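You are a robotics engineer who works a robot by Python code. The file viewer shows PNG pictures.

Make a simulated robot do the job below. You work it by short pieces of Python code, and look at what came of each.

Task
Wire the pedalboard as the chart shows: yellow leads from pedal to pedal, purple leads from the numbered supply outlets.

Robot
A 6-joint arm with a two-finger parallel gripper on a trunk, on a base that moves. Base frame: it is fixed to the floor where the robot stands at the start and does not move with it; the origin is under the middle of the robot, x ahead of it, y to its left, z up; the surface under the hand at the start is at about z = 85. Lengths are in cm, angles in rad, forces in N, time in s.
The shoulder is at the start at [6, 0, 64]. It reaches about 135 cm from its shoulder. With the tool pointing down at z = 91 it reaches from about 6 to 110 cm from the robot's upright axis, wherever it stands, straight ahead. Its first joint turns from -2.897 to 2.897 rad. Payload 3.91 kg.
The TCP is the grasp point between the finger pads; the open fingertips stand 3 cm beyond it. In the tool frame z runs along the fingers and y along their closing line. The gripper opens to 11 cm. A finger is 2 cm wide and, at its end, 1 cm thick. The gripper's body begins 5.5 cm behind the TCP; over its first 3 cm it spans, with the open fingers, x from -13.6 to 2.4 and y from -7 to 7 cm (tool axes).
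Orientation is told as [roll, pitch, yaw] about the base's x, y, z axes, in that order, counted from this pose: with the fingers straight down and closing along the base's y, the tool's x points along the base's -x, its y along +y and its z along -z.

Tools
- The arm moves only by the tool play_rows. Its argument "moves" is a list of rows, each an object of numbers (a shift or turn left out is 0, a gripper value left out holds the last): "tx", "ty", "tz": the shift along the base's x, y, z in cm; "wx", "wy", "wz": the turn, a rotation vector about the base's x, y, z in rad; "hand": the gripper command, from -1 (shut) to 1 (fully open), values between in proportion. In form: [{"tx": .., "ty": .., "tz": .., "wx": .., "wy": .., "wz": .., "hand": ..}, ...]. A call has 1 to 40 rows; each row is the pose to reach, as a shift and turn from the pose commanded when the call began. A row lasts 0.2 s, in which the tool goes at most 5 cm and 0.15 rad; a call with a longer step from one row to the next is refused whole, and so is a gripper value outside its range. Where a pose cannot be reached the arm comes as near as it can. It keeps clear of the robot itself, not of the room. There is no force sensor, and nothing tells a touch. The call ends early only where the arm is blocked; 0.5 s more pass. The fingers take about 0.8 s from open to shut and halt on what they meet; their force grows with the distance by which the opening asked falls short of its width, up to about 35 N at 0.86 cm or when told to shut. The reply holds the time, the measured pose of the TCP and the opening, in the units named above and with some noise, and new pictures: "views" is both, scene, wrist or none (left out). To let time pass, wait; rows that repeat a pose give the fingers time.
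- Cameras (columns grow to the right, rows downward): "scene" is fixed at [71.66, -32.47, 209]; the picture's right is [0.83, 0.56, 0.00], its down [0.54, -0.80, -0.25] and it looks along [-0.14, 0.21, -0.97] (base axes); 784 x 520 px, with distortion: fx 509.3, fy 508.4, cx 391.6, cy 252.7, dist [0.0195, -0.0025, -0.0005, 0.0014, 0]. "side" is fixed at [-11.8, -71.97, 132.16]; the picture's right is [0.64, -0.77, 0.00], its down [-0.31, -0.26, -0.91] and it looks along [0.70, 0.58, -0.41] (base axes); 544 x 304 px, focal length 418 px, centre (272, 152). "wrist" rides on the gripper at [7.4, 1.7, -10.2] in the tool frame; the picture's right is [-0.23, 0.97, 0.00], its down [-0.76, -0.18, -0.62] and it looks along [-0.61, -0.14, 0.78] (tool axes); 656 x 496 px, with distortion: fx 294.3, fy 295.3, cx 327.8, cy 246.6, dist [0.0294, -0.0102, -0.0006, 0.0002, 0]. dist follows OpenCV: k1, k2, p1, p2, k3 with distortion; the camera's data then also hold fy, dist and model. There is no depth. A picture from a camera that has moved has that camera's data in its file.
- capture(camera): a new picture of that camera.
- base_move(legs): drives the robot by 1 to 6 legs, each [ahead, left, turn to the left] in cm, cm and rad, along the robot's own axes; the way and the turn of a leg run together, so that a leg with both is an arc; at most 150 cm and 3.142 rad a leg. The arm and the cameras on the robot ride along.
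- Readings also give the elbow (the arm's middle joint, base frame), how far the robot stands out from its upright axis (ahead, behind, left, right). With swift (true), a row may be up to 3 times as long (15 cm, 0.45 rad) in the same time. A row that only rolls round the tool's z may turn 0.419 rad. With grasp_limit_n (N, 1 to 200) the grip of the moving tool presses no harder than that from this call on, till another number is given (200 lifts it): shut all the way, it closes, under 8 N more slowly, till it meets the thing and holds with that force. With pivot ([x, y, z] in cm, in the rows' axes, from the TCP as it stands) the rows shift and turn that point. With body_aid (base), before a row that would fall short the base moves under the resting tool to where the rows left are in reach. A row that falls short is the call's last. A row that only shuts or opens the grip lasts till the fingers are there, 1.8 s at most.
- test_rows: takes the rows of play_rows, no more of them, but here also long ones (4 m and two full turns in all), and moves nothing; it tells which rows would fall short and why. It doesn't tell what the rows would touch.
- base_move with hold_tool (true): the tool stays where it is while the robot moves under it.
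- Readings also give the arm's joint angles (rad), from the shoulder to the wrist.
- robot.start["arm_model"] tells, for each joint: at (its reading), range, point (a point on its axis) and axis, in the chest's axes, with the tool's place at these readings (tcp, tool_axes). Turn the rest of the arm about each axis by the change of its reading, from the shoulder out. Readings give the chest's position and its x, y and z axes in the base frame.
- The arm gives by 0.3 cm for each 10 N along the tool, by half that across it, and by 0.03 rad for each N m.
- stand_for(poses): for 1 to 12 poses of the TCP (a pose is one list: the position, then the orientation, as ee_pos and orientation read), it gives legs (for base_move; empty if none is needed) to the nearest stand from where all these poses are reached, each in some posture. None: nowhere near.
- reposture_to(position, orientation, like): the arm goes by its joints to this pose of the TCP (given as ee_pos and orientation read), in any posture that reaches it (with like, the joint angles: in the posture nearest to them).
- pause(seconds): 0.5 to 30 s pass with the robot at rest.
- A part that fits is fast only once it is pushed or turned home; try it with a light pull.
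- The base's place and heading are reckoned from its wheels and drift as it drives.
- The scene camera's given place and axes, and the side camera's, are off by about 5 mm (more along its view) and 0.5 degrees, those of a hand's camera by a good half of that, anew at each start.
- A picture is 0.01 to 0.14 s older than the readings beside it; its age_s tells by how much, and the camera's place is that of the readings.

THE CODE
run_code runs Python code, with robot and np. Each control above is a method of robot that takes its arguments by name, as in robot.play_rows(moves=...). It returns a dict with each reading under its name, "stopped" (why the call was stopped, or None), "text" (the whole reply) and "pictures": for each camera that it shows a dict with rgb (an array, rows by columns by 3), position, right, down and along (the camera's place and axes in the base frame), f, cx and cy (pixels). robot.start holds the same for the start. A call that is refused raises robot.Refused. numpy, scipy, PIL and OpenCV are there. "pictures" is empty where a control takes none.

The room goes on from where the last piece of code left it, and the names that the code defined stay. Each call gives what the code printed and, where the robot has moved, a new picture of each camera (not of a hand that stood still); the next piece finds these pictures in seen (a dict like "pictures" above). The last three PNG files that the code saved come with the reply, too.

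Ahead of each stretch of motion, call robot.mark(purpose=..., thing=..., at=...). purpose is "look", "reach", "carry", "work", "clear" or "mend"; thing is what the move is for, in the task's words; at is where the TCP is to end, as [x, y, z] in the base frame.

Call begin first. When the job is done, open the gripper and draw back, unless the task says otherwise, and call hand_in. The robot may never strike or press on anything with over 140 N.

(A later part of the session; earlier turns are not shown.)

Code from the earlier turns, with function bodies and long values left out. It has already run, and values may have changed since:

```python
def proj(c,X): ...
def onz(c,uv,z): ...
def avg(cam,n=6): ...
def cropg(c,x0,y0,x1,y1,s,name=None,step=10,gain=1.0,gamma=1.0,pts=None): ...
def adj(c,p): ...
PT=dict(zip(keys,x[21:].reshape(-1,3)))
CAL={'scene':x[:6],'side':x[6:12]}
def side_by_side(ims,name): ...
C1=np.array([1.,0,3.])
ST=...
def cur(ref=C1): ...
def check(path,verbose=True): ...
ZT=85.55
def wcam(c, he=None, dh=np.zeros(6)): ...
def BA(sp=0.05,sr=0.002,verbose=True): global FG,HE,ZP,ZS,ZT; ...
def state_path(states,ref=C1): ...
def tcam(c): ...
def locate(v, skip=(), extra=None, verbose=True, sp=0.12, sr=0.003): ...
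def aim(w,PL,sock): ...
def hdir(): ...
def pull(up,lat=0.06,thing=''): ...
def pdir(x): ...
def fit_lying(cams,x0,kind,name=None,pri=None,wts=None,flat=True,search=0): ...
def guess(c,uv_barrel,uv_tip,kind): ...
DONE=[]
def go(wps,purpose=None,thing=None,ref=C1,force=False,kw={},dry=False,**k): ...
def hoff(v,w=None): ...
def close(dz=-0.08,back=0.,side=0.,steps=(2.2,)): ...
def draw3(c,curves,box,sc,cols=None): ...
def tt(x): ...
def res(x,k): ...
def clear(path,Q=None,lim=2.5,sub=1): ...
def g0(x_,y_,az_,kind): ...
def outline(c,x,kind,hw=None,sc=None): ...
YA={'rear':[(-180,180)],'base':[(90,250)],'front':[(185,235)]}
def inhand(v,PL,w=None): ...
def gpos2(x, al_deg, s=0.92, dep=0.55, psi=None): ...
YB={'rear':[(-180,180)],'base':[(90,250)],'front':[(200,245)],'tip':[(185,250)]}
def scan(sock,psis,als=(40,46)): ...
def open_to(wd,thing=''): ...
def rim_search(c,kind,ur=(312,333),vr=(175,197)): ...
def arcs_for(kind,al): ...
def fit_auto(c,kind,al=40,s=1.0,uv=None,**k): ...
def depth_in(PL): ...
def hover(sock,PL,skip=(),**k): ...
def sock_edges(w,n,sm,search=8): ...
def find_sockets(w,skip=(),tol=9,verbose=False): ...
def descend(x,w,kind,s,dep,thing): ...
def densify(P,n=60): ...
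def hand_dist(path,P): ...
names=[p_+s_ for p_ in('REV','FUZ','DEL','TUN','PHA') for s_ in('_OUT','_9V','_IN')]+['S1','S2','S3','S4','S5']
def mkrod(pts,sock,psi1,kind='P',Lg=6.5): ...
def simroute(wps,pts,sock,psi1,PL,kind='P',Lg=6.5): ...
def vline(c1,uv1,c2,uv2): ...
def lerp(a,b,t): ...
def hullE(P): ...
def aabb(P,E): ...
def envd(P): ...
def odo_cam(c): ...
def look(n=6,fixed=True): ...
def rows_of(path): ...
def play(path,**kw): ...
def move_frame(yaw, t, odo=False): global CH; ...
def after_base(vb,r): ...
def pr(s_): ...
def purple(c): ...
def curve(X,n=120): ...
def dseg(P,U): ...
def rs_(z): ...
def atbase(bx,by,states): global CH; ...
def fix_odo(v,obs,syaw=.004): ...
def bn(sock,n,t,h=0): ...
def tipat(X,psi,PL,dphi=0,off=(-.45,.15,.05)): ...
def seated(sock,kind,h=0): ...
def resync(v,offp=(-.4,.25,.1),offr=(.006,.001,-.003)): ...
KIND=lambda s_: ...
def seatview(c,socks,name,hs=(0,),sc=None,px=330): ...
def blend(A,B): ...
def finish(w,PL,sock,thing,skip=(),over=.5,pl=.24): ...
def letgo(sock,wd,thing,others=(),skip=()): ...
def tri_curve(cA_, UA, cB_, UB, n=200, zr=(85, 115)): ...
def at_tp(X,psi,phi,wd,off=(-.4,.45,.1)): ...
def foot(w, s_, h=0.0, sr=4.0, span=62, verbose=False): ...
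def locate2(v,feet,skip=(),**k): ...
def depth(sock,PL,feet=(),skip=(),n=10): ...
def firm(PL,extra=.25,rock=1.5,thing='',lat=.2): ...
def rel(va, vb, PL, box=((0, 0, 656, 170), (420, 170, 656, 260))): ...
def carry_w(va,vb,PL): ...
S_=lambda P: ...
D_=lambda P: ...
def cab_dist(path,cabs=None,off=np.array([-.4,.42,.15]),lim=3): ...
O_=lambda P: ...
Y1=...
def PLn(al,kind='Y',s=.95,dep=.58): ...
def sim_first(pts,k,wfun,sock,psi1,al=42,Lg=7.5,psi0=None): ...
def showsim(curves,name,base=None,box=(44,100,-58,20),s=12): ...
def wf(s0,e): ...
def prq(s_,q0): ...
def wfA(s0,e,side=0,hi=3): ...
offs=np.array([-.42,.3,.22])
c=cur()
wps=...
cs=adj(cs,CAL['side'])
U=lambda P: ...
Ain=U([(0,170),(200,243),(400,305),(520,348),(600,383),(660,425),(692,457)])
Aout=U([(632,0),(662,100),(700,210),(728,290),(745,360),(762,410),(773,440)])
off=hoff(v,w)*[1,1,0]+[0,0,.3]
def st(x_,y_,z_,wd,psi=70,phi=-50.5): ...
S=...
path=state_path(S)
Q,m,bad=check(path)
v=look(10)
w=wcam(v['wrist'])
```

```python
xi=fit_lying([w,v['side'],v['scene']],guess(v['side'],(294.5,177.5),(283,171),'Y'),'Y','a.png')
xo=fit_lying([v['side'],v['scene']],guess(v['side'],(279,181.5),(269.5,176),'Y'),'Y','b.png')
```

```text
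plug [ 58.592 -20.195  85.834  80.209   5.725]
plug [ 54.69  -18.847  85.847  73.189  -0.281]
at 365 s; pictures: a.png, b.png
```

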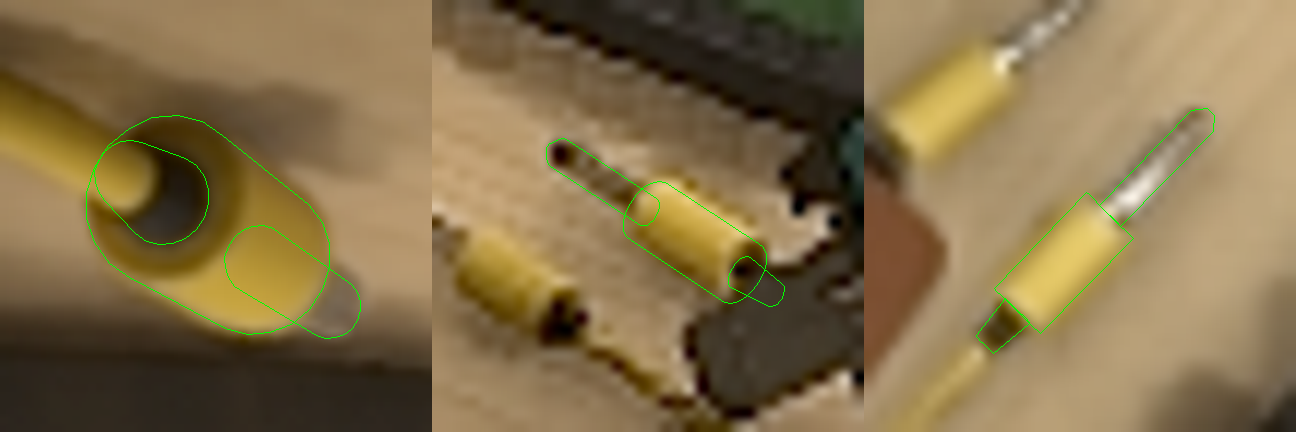

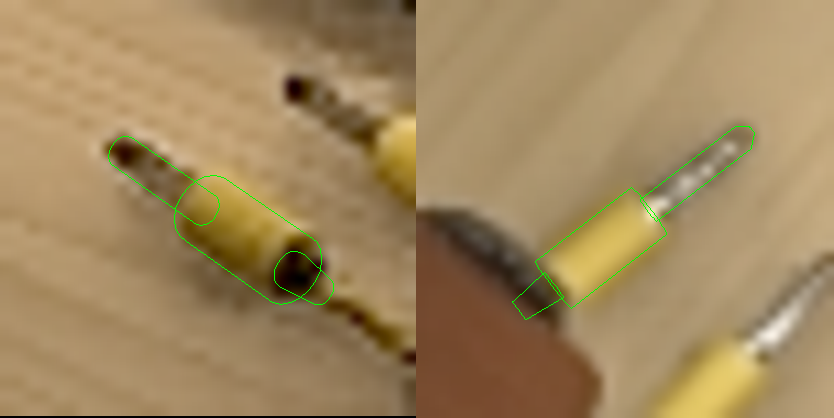

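```python
x=xi.copy(); x[4]=3.; a=pdir(x)
tg=x[:3]+a*(.82-1.35); tg[2]=x[2]-.58; print(tg)
off=hoff(v,w)*[1,1,0]+[0,0,.18]
wps=[np.r_[np.array([57.8,-23.8,85.45])-off,71,-51,3.6],np.r_[tg-off,72,-51.5,2.7]]
path=go(wps,dry=True,vmax=1.6); print(clear([(p+off,R,s_) for p,R,s_ in path]))
go(wps,'reach','yellow lead for TUNER OUT to FUZZ IN',vmax=1.6)
v2=look(10); w2=wcam(v2['wrist']); p,R=w2['hand']; print('C1-tg',p+R@C1-tg)
x2=fit_lying([w2,v2['side']],x,'Y','b.png')
print('s',(p+R@C1-x2[:3])@pdir(x2)+1.35,'dep',x2[2]-(p+R@C1)[2],'lat',(x2[:3]-pdir(x2)*.5-p-R@C1)@R[:,1])
xe=x.copy(); xe[:3]+=p+R@C1-tg; outline(w2,xe,'Y',hw=38,sc=6).save('a.png')
```

```text
[ 58.502 -20.716  85.254]
rows 5 ikerr 0.00 margin [1.989 1.516 0.539 2.105 0.389 0.719] qend [ 0.808  0.05   2.026  0.757  1.598 -2.266]
{'body-pedals': (0.6, 4), 'cam-table': (1.7, 4), 'finger-table': (-0.1, 4), 'finger-board': (2.3, 0)}
{'body-pedals': (1.0, 4), 'cam-table': (1.9, 4), 'finger-table': (0.0, 4)}
rows 5 ikerr 0.00 margin [1.989 1.516 0.539 2.105 0.389 0.719] qend [ 0.808  0.05   2.026  0.757  1.598 -2.266]
{'body-pedals': (0.6, 4), 'cam-table': (1.7, 4), 'finger-table': (-0.1, 4), 'finger-board': (2.3, 0)}
t 366.7 ee-cmd [-0.457  0.274  0.146] dR [-0.002  0.003 -0.001] grip 2.71 q [ 0.812  0.033  2.039  0.75   1.602 -2.265]
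view 155 camTCP-cmd [-0.414  0.237  0.213] dR [-0.002  0.002 -0.004]
C1-tg [-0.082  0.034  0.028]
plug [ 58.567 -20.382  85.831  79.982   5.257]
s 0.9801563675893945 dep 0.5482177947881581 lat -0.11654263809825412
at 367 s; pictures: scene, wrist, side, b.png, a.png
```

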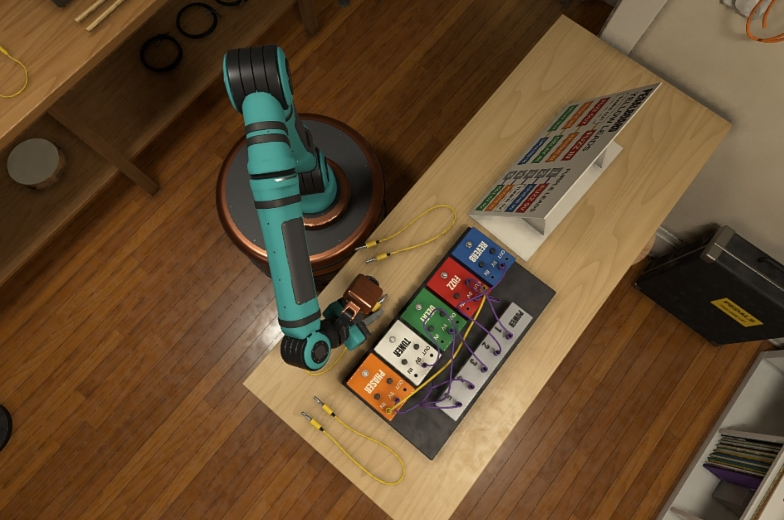

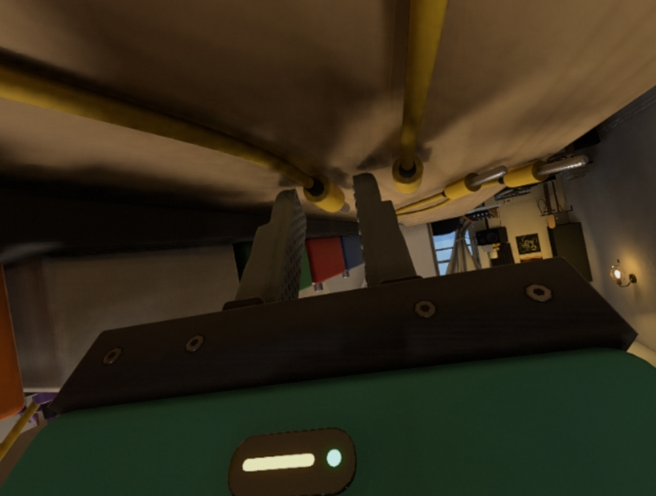

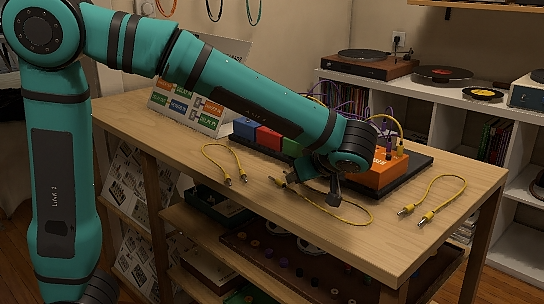

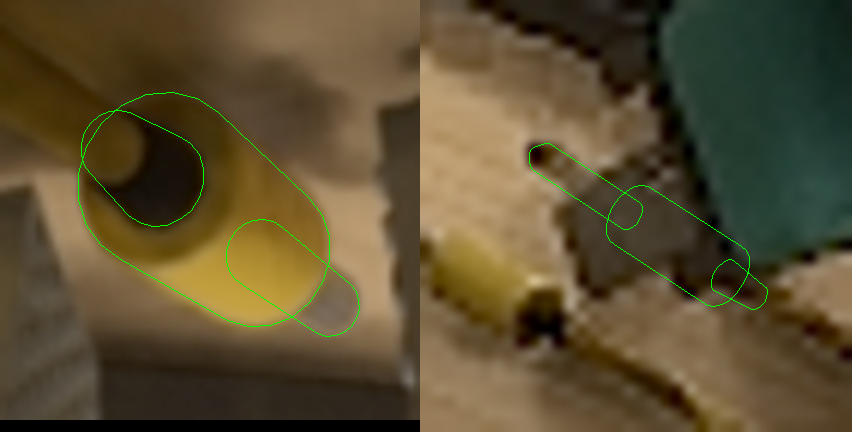

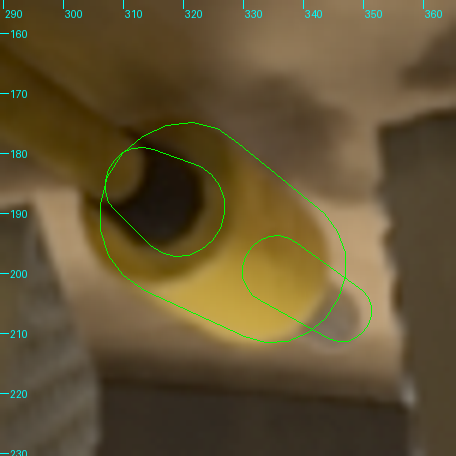

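```python
close(dz=-.03,back=.08,side=-.1,steps=(1.9,))
v=look(14,False)
print(YA,YB)
PL=fit_auto(v['wrist'],'Y',al=43,s=.85,uv=(321.5,185.5),name='a.png',sax=.1)
cropg(v['wrist'],240,120,420,260,5,'b.png',gamma=.6)
```

```text
t 367.5 ee-cmd [-0.468  0.291  0.206] dR [-0.002  0.005  0.001] grip 1.29 q [ 0.812  0.037  2.035  0.752  1.604 -2.265]
view 156 camTCP-cmd [-0.359  0.316  0.294] dR [-0.001  0.003  0.   ]
{'rear': [(-180, 180)], 'base': [(90, 250)], 'front': [(185, 235)]} {'rear': [(-180, 180)], 'base': [(90, 250)], 'front': [(200, 245)], 'tip': [(185, 250)]}
E [ 1.234 -0.022  2.065] axial 0.01 tilt 2.3 ytilt 0.9 tip [-2.78   0.062  6.04 ] {'front': (17, 0.27), 'rear': (50, 0.64), 'base': (27, 0.11)}
start (321.5, 185.5) corner ahead of rear face 0.84, axis above corner 0.50
at 368 s; pictures: scene, wrist, side, a.png, b.png
```

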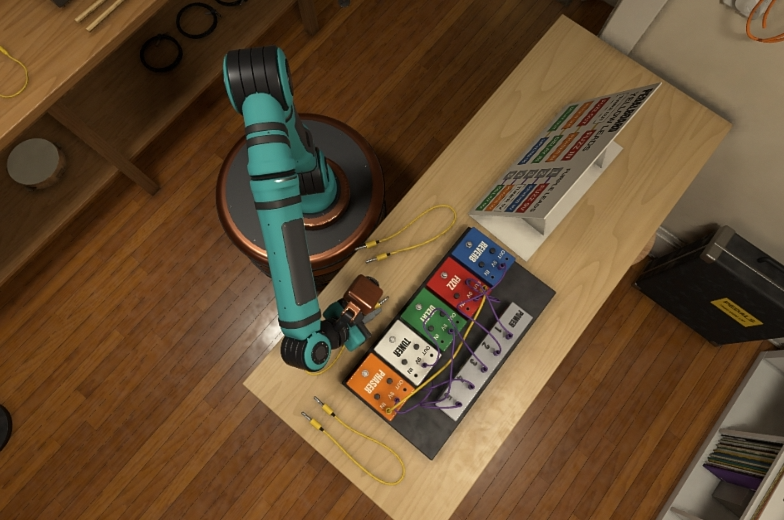

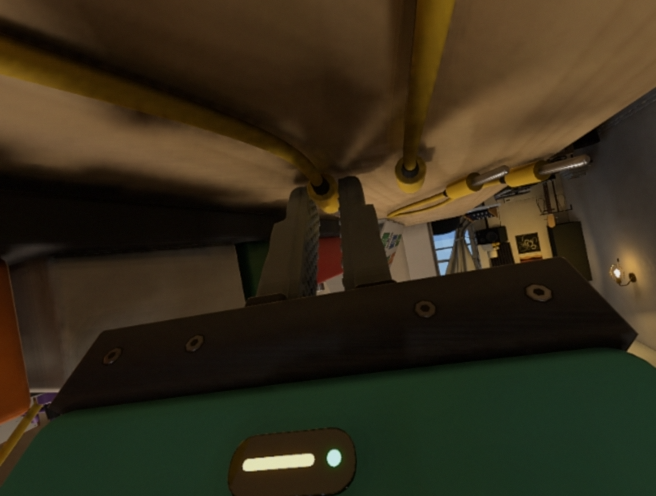

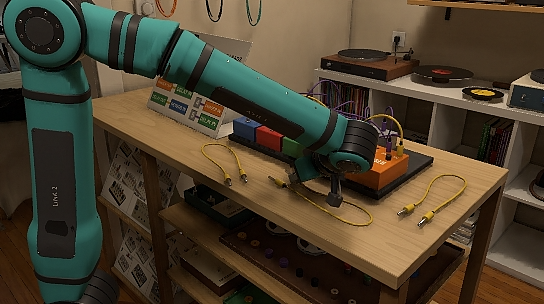

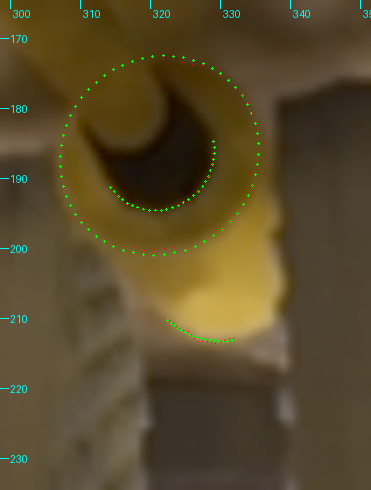

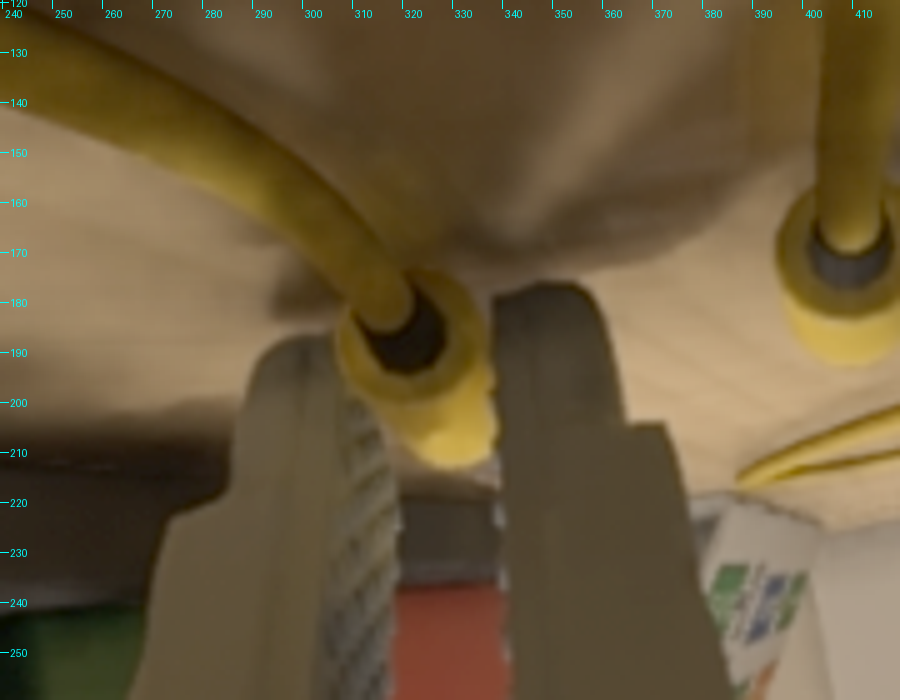

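```python
offt=np.array([-.42,.42,.2])
s0=cur(); e=tipat(bn('FUZ_IN',-6,0,2.2),160,PL,dphi=-3,off=offt); print(e)
wps=[np.r_[s0[:3]+[-.6,.3,5],74,-43,0],np.r_[59.5,-17.5,97,98,-15,0],np.r_[65,-12,100.5,138,20,0],e]
path=go(wps,dry=True); print(cab_dist(path)); tips=np.array([p+R@PL['tip'] for p,R,_ in path]); print(tips[::2].round(1))
res_=[]
Y1c=O_([(829,677),(900,690),(1000,708),(1080,724),(1150,728),(1205,705),(1222,665),(1195,622),(1140,605),(1070,612),(990,632),(910,648),(838,647)]); Y1c[:,1]+=2; Y1c[:4,0]-=[2.3,2.6,1.7,.8]
for Lg in (6.5,9):
    rod,rec=sim_first(Y1c,1,lambda a,b:wps+[b],'FUZ_IN',162,al=45,psi0=80,Lg=Lg); res_.append(rod.x); print(rod.endpose(0).round(1))
showsim(res_,'a.png')
```

```text
[ 72.307  -9.117  98.431 160.     42.28    0.   ]
rows 19 ikerr 0.00 margin [2.062 1.202 0.517 2.134 0.391 0.151] qend [ 0.168 -0.26   2.048 -0.199  0.632 -2.851]
{'body-pedals': (1.0, 0), 'finger-table': (1.3, 0)}
{'P4-fing': (2.8, 18)}
[[ 60.1 -16.4  87.4]
 [ 59.4 -15.6  91.8]
 [ 59.  -14.3  94. ]
 [ 58.8 -13.1  95. ]
 [ 59.1 -12.2  95.7]
 [ 60.1 -11.4  96.3]
 [ 61.8 -10.7  96.5]
 [ 64.5 -10.1  96. ]
 [ 68.6  -9.4  94.7]
 [ 71.6  -8.9  93.6]]
[ 54.5 -19.4  85.9  59.5   0.9]
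[ 53.  -19.2  85.9 110.3   2.3]
at 368 s; pictures: a.png
```

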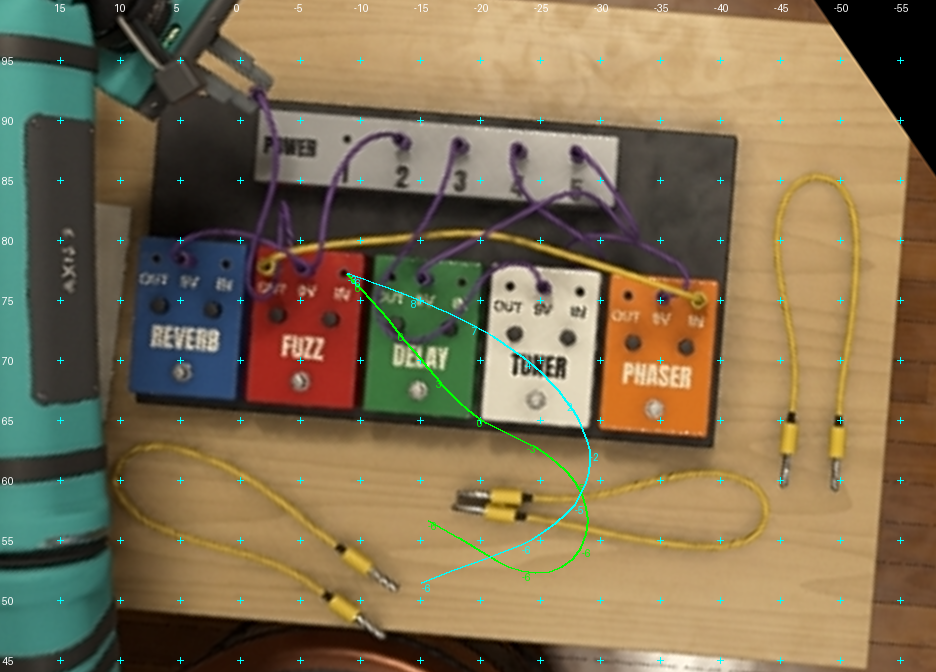

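```python
go(wps,'carry','yellow lead to FUZZ IN')
v=look(14); w,f=locate(v,skip=DONE,sp=.2)
P2=fit_auto(v['wrist'],'Y',al=45,s=.85,uv=proj(tcam(v['wrist']),PL['E']),tilt0=0,sax=.1); aim(w,P2,'FUZ_IN')
side_by_side([cropg(v['wrist'],200,40,460,290,3,gamma=.7,step=20),P2['im'],outline(v['side'],inhand(v,P2,w),'Y')],'a.png')
```

```text
rows 19 ikerr 0.00 margin [2.062 1.202 0.517 2.134 0.391 0.151] qend [ 0.168 -0.26   2.048 -0.199  0.632 -2.851]
{'body-pedals': (1.0, 0), 'finger-table': (1.3, 0)}
t 371.8 ee-cmd [-0.426  0.052  0.122] dR [ 0.006  0.003 -0.002] grip 1.29 q [ 0.168 -0.272  2.053 -0.192  0.642 -2.854]
view 157 camTCP-cmd [-0.456  0.187  0.1  ] dR [0.008 0.003 0.002]
dh [ 0.063  0.053  0.03   0.    -0.     0.   ] {'DEL_IN': [-0.0, -0.0], 'TUN_OUT': [0.0, 0.0]}
E [1.29  0.016 1.947] axial -0.10 tilt -0.7 ytilt 0.2 tip [-2.653  0.038  5.993] {'tip': (11, 0.19), 'front': (16, 0.2), 'rear': (54, 0.19), 'base': (27, 0.11)}
start [321.029 186.461] corner ahead of rear face 0.95, axis above corner 0.53
tip-socket [-5.905  0.34   2.239] axis [-0.037  0.016 -0.999] hand-cmd at tip [-0.411  0.292  0.119]
at 372 s; pictures: scene, wrist, side, a.png
```

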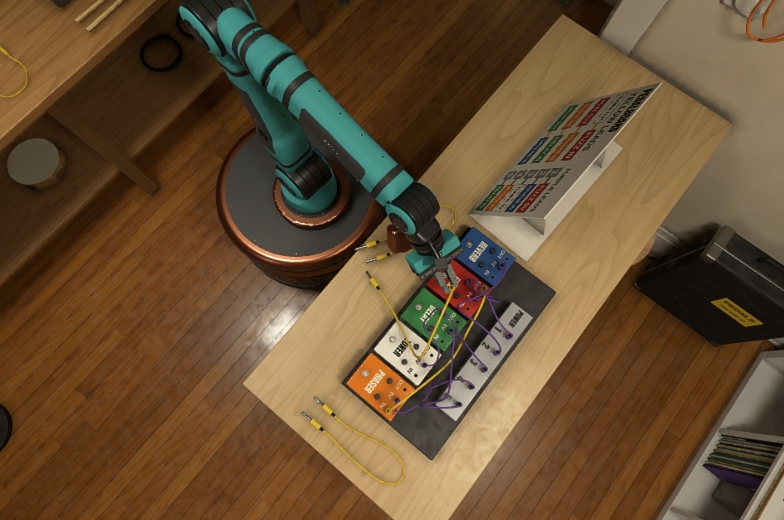

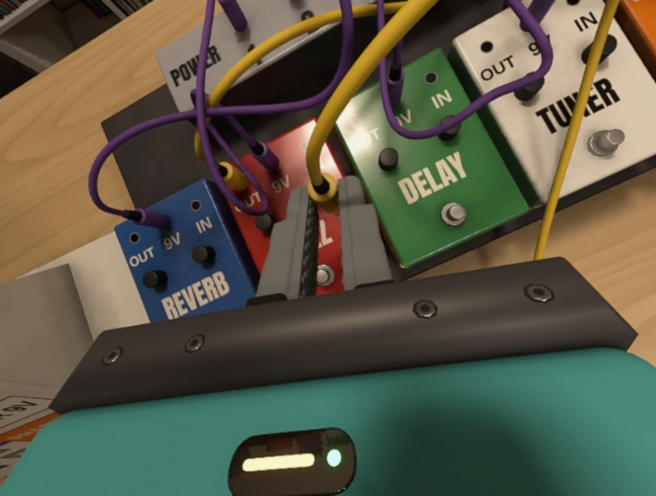

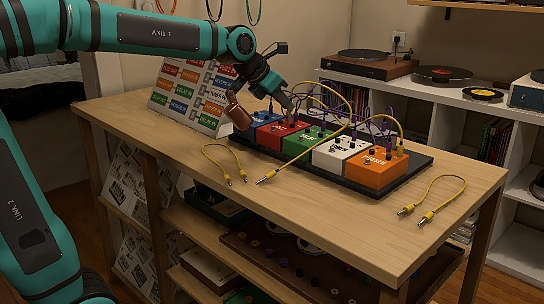

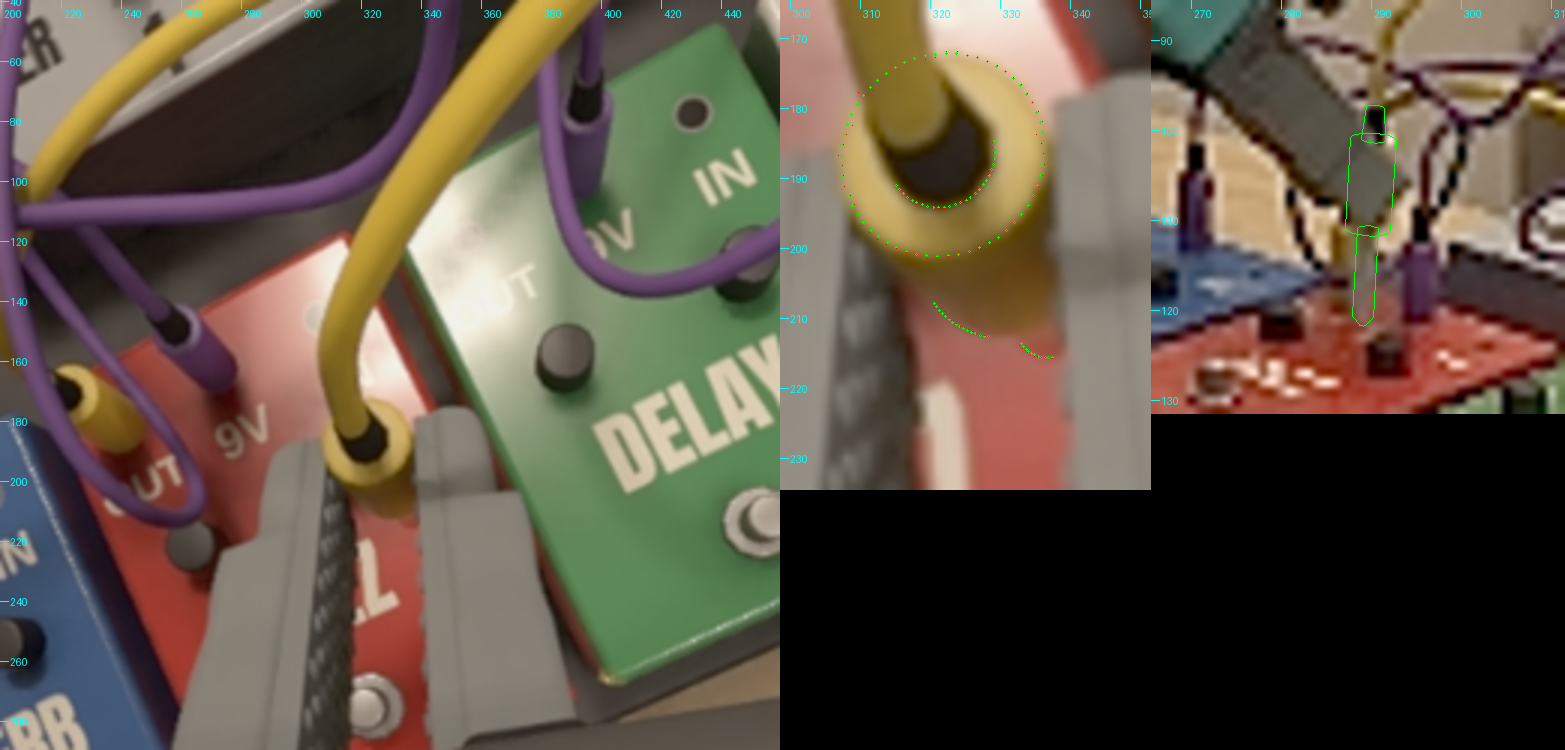

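```python
PL=P2; offt=np.array([-.42,.36,.14])
wps=[tipat(bn('FUZ_IN',-2.6,0,1.5),161,PL,dphi=-1,off=offt),tipat(bn('FUZ_IN',0,0,.75),162,PL,off=offt)]
go(wps,'carry','yellow lead to FUZZ IN',vmax=2.)
def hover2(sock,PL,feet=(),skip=(),sax=.06,srch=(1.5,1.2,1.)):
    v=look(12); w,f=locate2(v,feet,skip=[sock]+list(skip),sp=.2)
    P2=fit_auto(v['wrist'],PL['kind'],al=PL['al'],s=depth_in(PL)[0],uv=proj(tcam(v['wrist']),PL['E']),tilt0=PL['tilt'],sax=sax,srch=srch)
    aim(w,PL,sock); aim(w,P2,sock)
    side_by_side([cropg(v['wrist'],220,100,440,290,3,gamma=.7,step=20,pts=proj(w,[PT[n] for n in names])),P2['im'],outline(v['side'],inhand(v,P2,w),PL['kind'])],'a.png')
    return v,w,P2
v,w,P2=hover2('FUZ_IN',PL,['FUZ_9V','FUZ_OUT','REV_9V'])
```

```text
rows 5 ikerr 0.00 margin [2.695 1.218 0.523 2.663 1.384 0.13 ] qend [ 0.165 -0.166  2.006 -0.194  0.542 -2.872]
{'finger-plugs': (0.8, 4)}
t 373.7 ee-cmd [-0.373  0.235  0.057] dR [ 0.001  0.    -0.002] grip 1.29 q [ 0.161 -0.18   2.014 -0.197  0.548 -2.864]
view 158 camTCP-cmd [-0.563  0.356  0.086] dR [0.002 0.002 0.001]
FUZ_9V offset [-3.31 -2.32] n 14 inl 11
FUZ_OUT offset [-2.99  0.21] n 30 inl 20
REV_9V offset [ 0.39 -0.83] n 45 inl 35
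dh [ 0.071  0.028  0.077  0.002 -0.     0.002] {'DEL_OUT': [-0.1, -0.1], 'DEL_IN': [0.1, -0.1], 'TUN_OUT': [-0.0, 0.1], 'FUZ_OUT': [3.1, -0.5], 'REV_9V': [-0.0, 0.3]}
E [1.32  0.023 1.894] axial -0.06 tilt -0.8 ytilt 0.3 tip [-2.619  0.048  5.945] {'tip': (11, 0.1), 'front': (16, 0.15), 'rear': (50, 0.2), 'base': (27, 0.19)}
start [321.501 186.395] corner ahead of rear face 1.01, axis above corner 0.54
tip-socket [-0.08   0.06   0.766] axis [-0.003  0.001 -1.   ] hand-cmd at tip [-0.5    0.42   0.156]
tip-socket [-0.091  0.052  0.825] axis [-0.002  0.    -1.   ] hand-cmd at tip [-0.499  0.419  0.156]
at 374 s; pictures: scene, wrist, side, a.png
```

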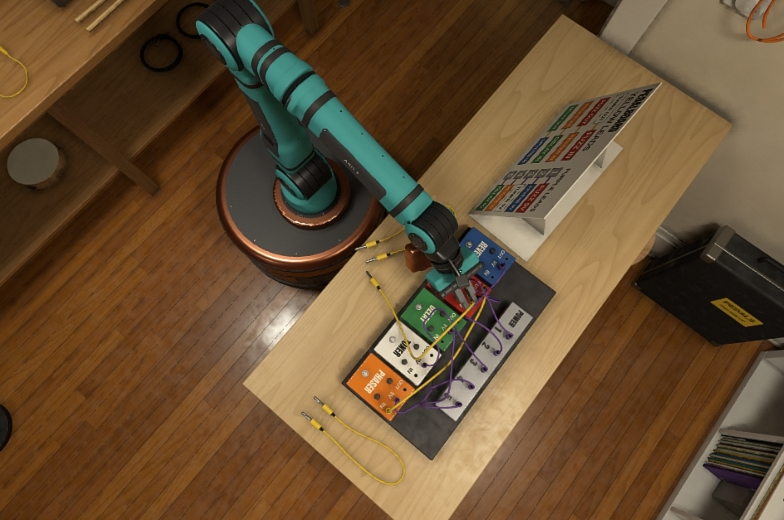

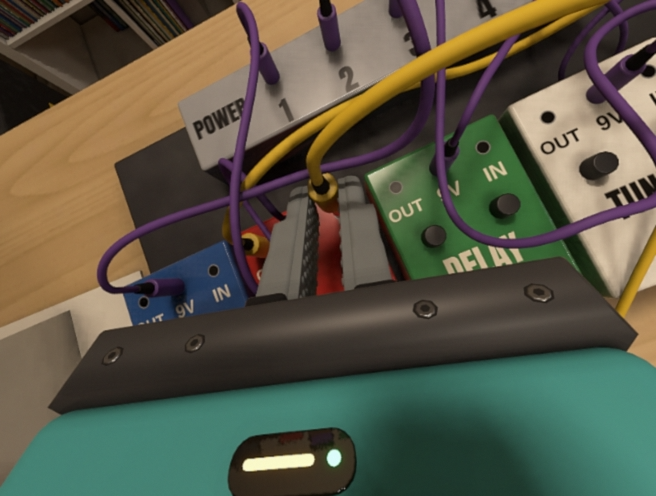

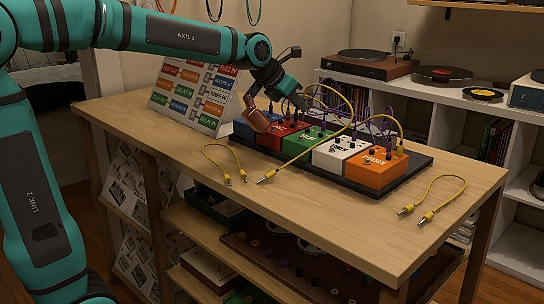

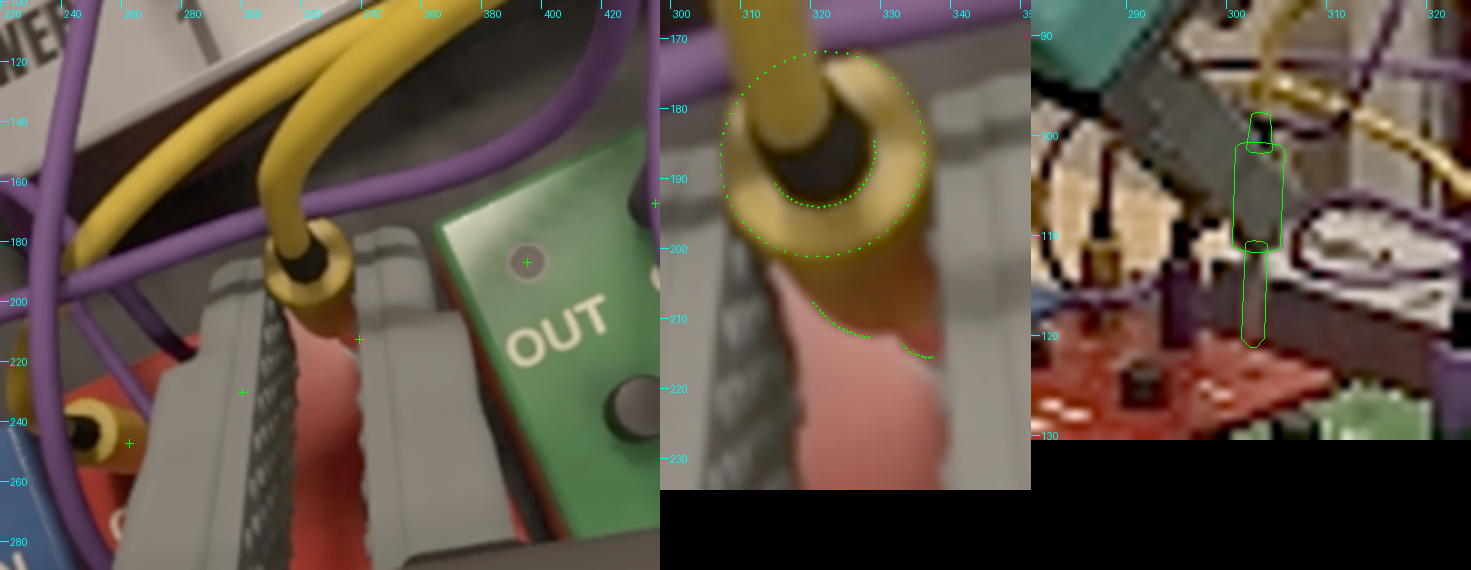

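```python
PL=blend(P2,PL)
def enter(w,PL,sock,thing,depth_=.9):
    p,R=w['hand']; tip=p+R@PL['tip']; a=R@PL['a']; c=cur(PL['tip']); e=PT[sock]-tip; H=-e[2]
    dphi=float(np.clip(np.degrees(a@hdir()),-3,3)); S=[]
    for h in ([.35] if H>.45 else [H])+[-.15,-depth_]:
        s=c.copy(); s[:2]+=e[:2]; s[4]+=dphi; s[2]-=H-h; S.append(s)
    path=state_path(S,PL['tip']); robot.mark(purpose='work',thing=thing,at=[float(t) for t in path[-1][0]]); play(path)
    return (tip-(ST['p']*0+c[:3]))
def home(v,PL,sock,thing,neutral,over=.75,lat=.2):
    # from a pin already in the socket: straight down to the seat and on by `over`
    p,R=v['w']['hand']; Fr=PL['E']+PL['a']*2.7; c=cur(Fr); H=(c[2]+neutral[2])-ZP; n=max(1,int(np.ceil(H/.7))); S=[]
    for i in range(1,n+1): s=c.copy(); s[2]-=H*i/n; S.append(s)
    for k in (.55,1.): s=c.copy(); s[2]-=H+over*k; s[:3]-=hdir()*over*k*lat; S.append(s)
    path=state_path(S,Fr); print(clear([(p_+neutral+[0,0,over-.15],R_,s_) for p_,R_,s_ in path[-1:]],lim=1.5))
    robot.mark(purpose='work',thing=thing,at=[float(t) for t in path[-1][0]]); return play(path)
thing='yellow lead into FUZZ IN'
neutral=enter(w,PL,'FUZ_IN',thing); print(neutral)
FEET=['REV_9V']
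v=depth('FUZ_IN',PL,FEET)
if abs(v['hc'][2]-neutral[2])<.35:
    home(v,PL,'FUZ_IN',thing,neutral); v=depth('FUZ_IN',PL,FEET)
side_by_side([cropg(v['wrist'],220,100,440,290,3,gamma=.7,step=20),v['P']['im']],'b.png')
```

```text
t 374.6 ee-cmd [-0.375  0.157  0.058] dR [-0.     0.001 -0.003] grip 1.29 q [ 0.161 -0.173  2.04  -0.211  0.515 -2.85 ]
[-0.5    0.419  0.156]
view 159 camTCP-cmd [-0.488  0.332  0.169] dR [ 0.003  0.003 -0.002]
n 5 face [-0.01  0.02  2.13] refit rear 4.95 axis [0.016 0.001] low 2.45 hand-cmd [-0.5   0.42  0.24]
{'copper-pedals': (0.5, 0), 'finger-pedals': (0.2, 0), 'finger-knobs': (0.9, 0), 'finger-plugs': (-0.0, 0)}
t 376.1 ee-cmd [-0.647  0.433  0.628] dR [-0.004 -0.004 -0.002] grip 1.29 q [ 0.157 -0.162  2.075 -0.248  0.468 -2.812]
view 160 camTCP-cmd [-0.604  0.253  0.718] dR [-0.003 -0.004 -0.002]
n 5 face [-0.01  0.02 -0.04] refit rear 2.71 axis [0.014 0.008] low 0.27 hand-cmd [-0.65  0.47  0.87]
at 376 s; pictures: scene, wrist, side, b.png
```

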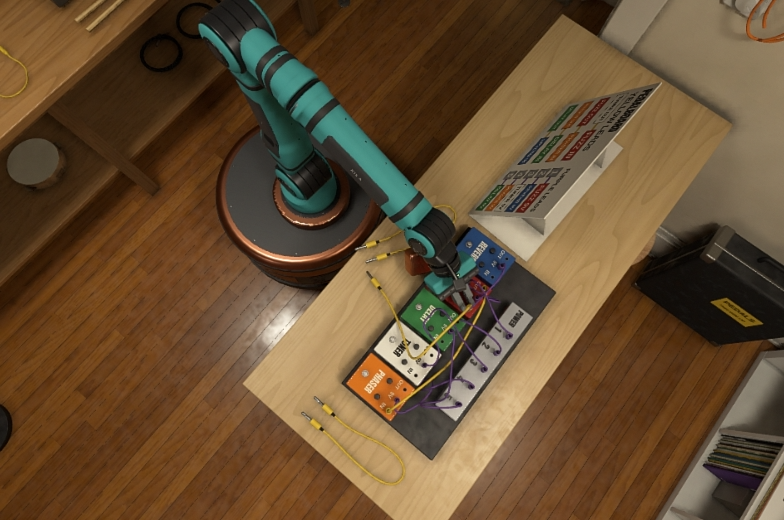

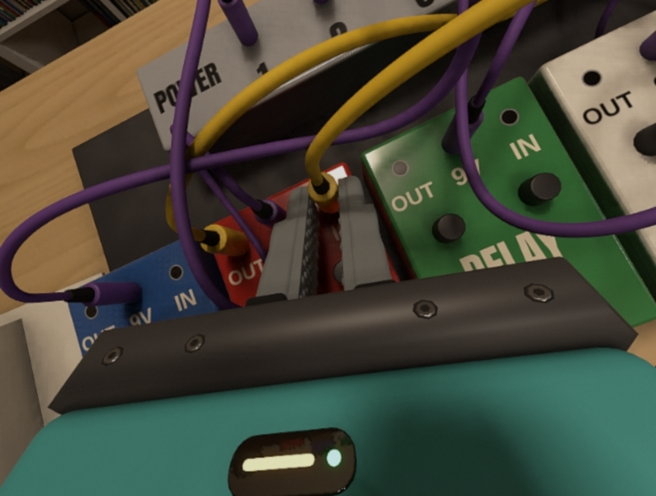

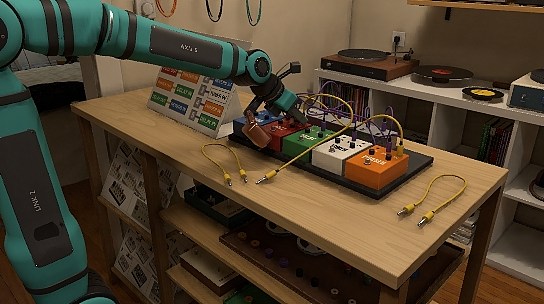

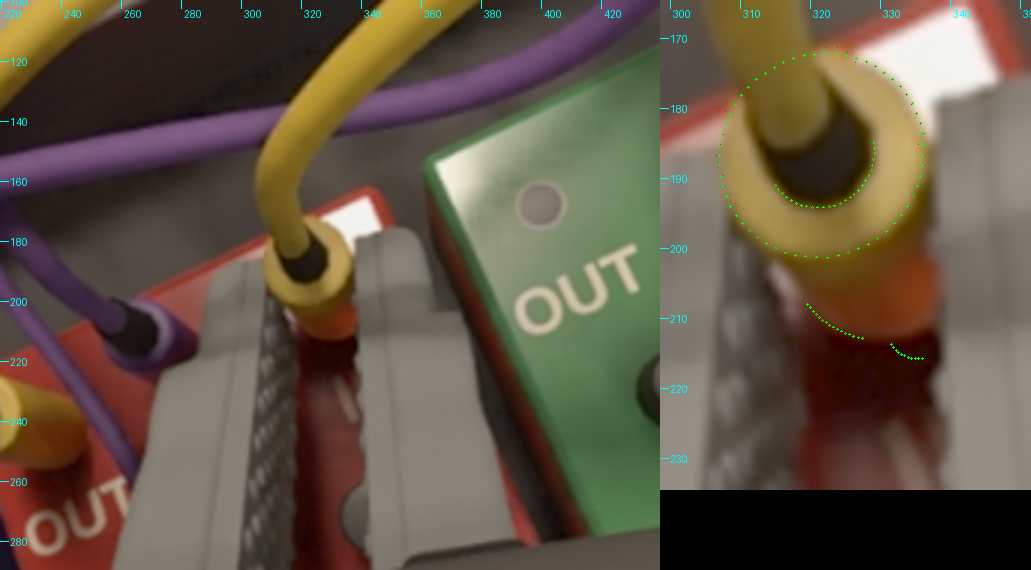

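```python
def pulltest(v,PL,sock,neutral,feet,thing,pl=.24):
    give=v['hc'][2]-neutral[2]; pull(give+pl,lat=.2*give+.02,thing=thing+', light pull')
    v2=depth(sock,PL,feet); d=rel(v,v2,PL); print('pull %.2f rise %.3f'%(neutral[2]-v2['hc'][2],d[2])); return v2,d[2]
def letgo2(vp,PL,sock,wd,thing,others=(),down=.24):
    c=cur(); c[2]-=down; c[5]=wd; path=state_path([c]); robot.mark(purpose='clear',thing=thing,at=[float(t) for t in path[-1][0]]); play(path)
    v=look(14); w=carry_w(vp,v,PL); seatview(w,[sock]+list(others),'a.png',px=380); return v,w
v,rise=pulltest(v,PL,'FUZ_IN',neutral,FEET,'yellow lead in FUZZ IN')
if rise<.05:
    v,w=letgo2(v,PL,'FUZ_IN',1.7,'yellow plug in FUZZ IN',['FUZ_OUT','REV_9V','S1'])
    cs=avg('side',12); cs.pop('all'); cs=adj(cs,CAL['side']); cc=avg('scene',8); cc.pop('all'); cc=adj(cc,CAL['scene'])
    cropg(cs,215,70,375,200,8,'b.png',gamma=.75,step=10); cropg(cc,350,235,510,385,7,'c.png',gamma=.8,step=10)
```

```text
t 376.8 ee-cmd [-0.443  0.363 -0.294] dR [-0.002  0.011 -0.006] grip 1.29 q [ 0.157 -0.162  2.07  -0.237  0.483 -2.822]
view 161 camTCP-cmd [-0.499  0.282 -0.178] dR [ 0.002  0.009 -0.004]
n 5 face [ 0.01  0.01 -0.03] refit rear 2.71 axis [-0.001  0.009] low 0.29 hand-cmd [-0.48  0.41 -0.08]
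moved [ 0.017 -0.005  0.005] turned [ 0.003  0.011 -0.   ] pts 83 med err 0.03
pull 0.23 rise 0.005
t 377.7 ee-cmd [-0.313  0.393  0.186] dR [ 0.006  0.003 -0.002] grip 1.68 q [ 0.159 -0.164  2.07  -0.229  0.48  -2.826]
view 162 camTCP-cmd [-0.31   0.288  0.271] dR [ 0.006  0.003 -0.003]
moved [0.033 0.125 0.109] turned [ 0.004 -0.006 -0.   ] pts 74 med err 0.04
at 378 s; pictures: scene, wrist, side, a.png, b.png, c.png
```

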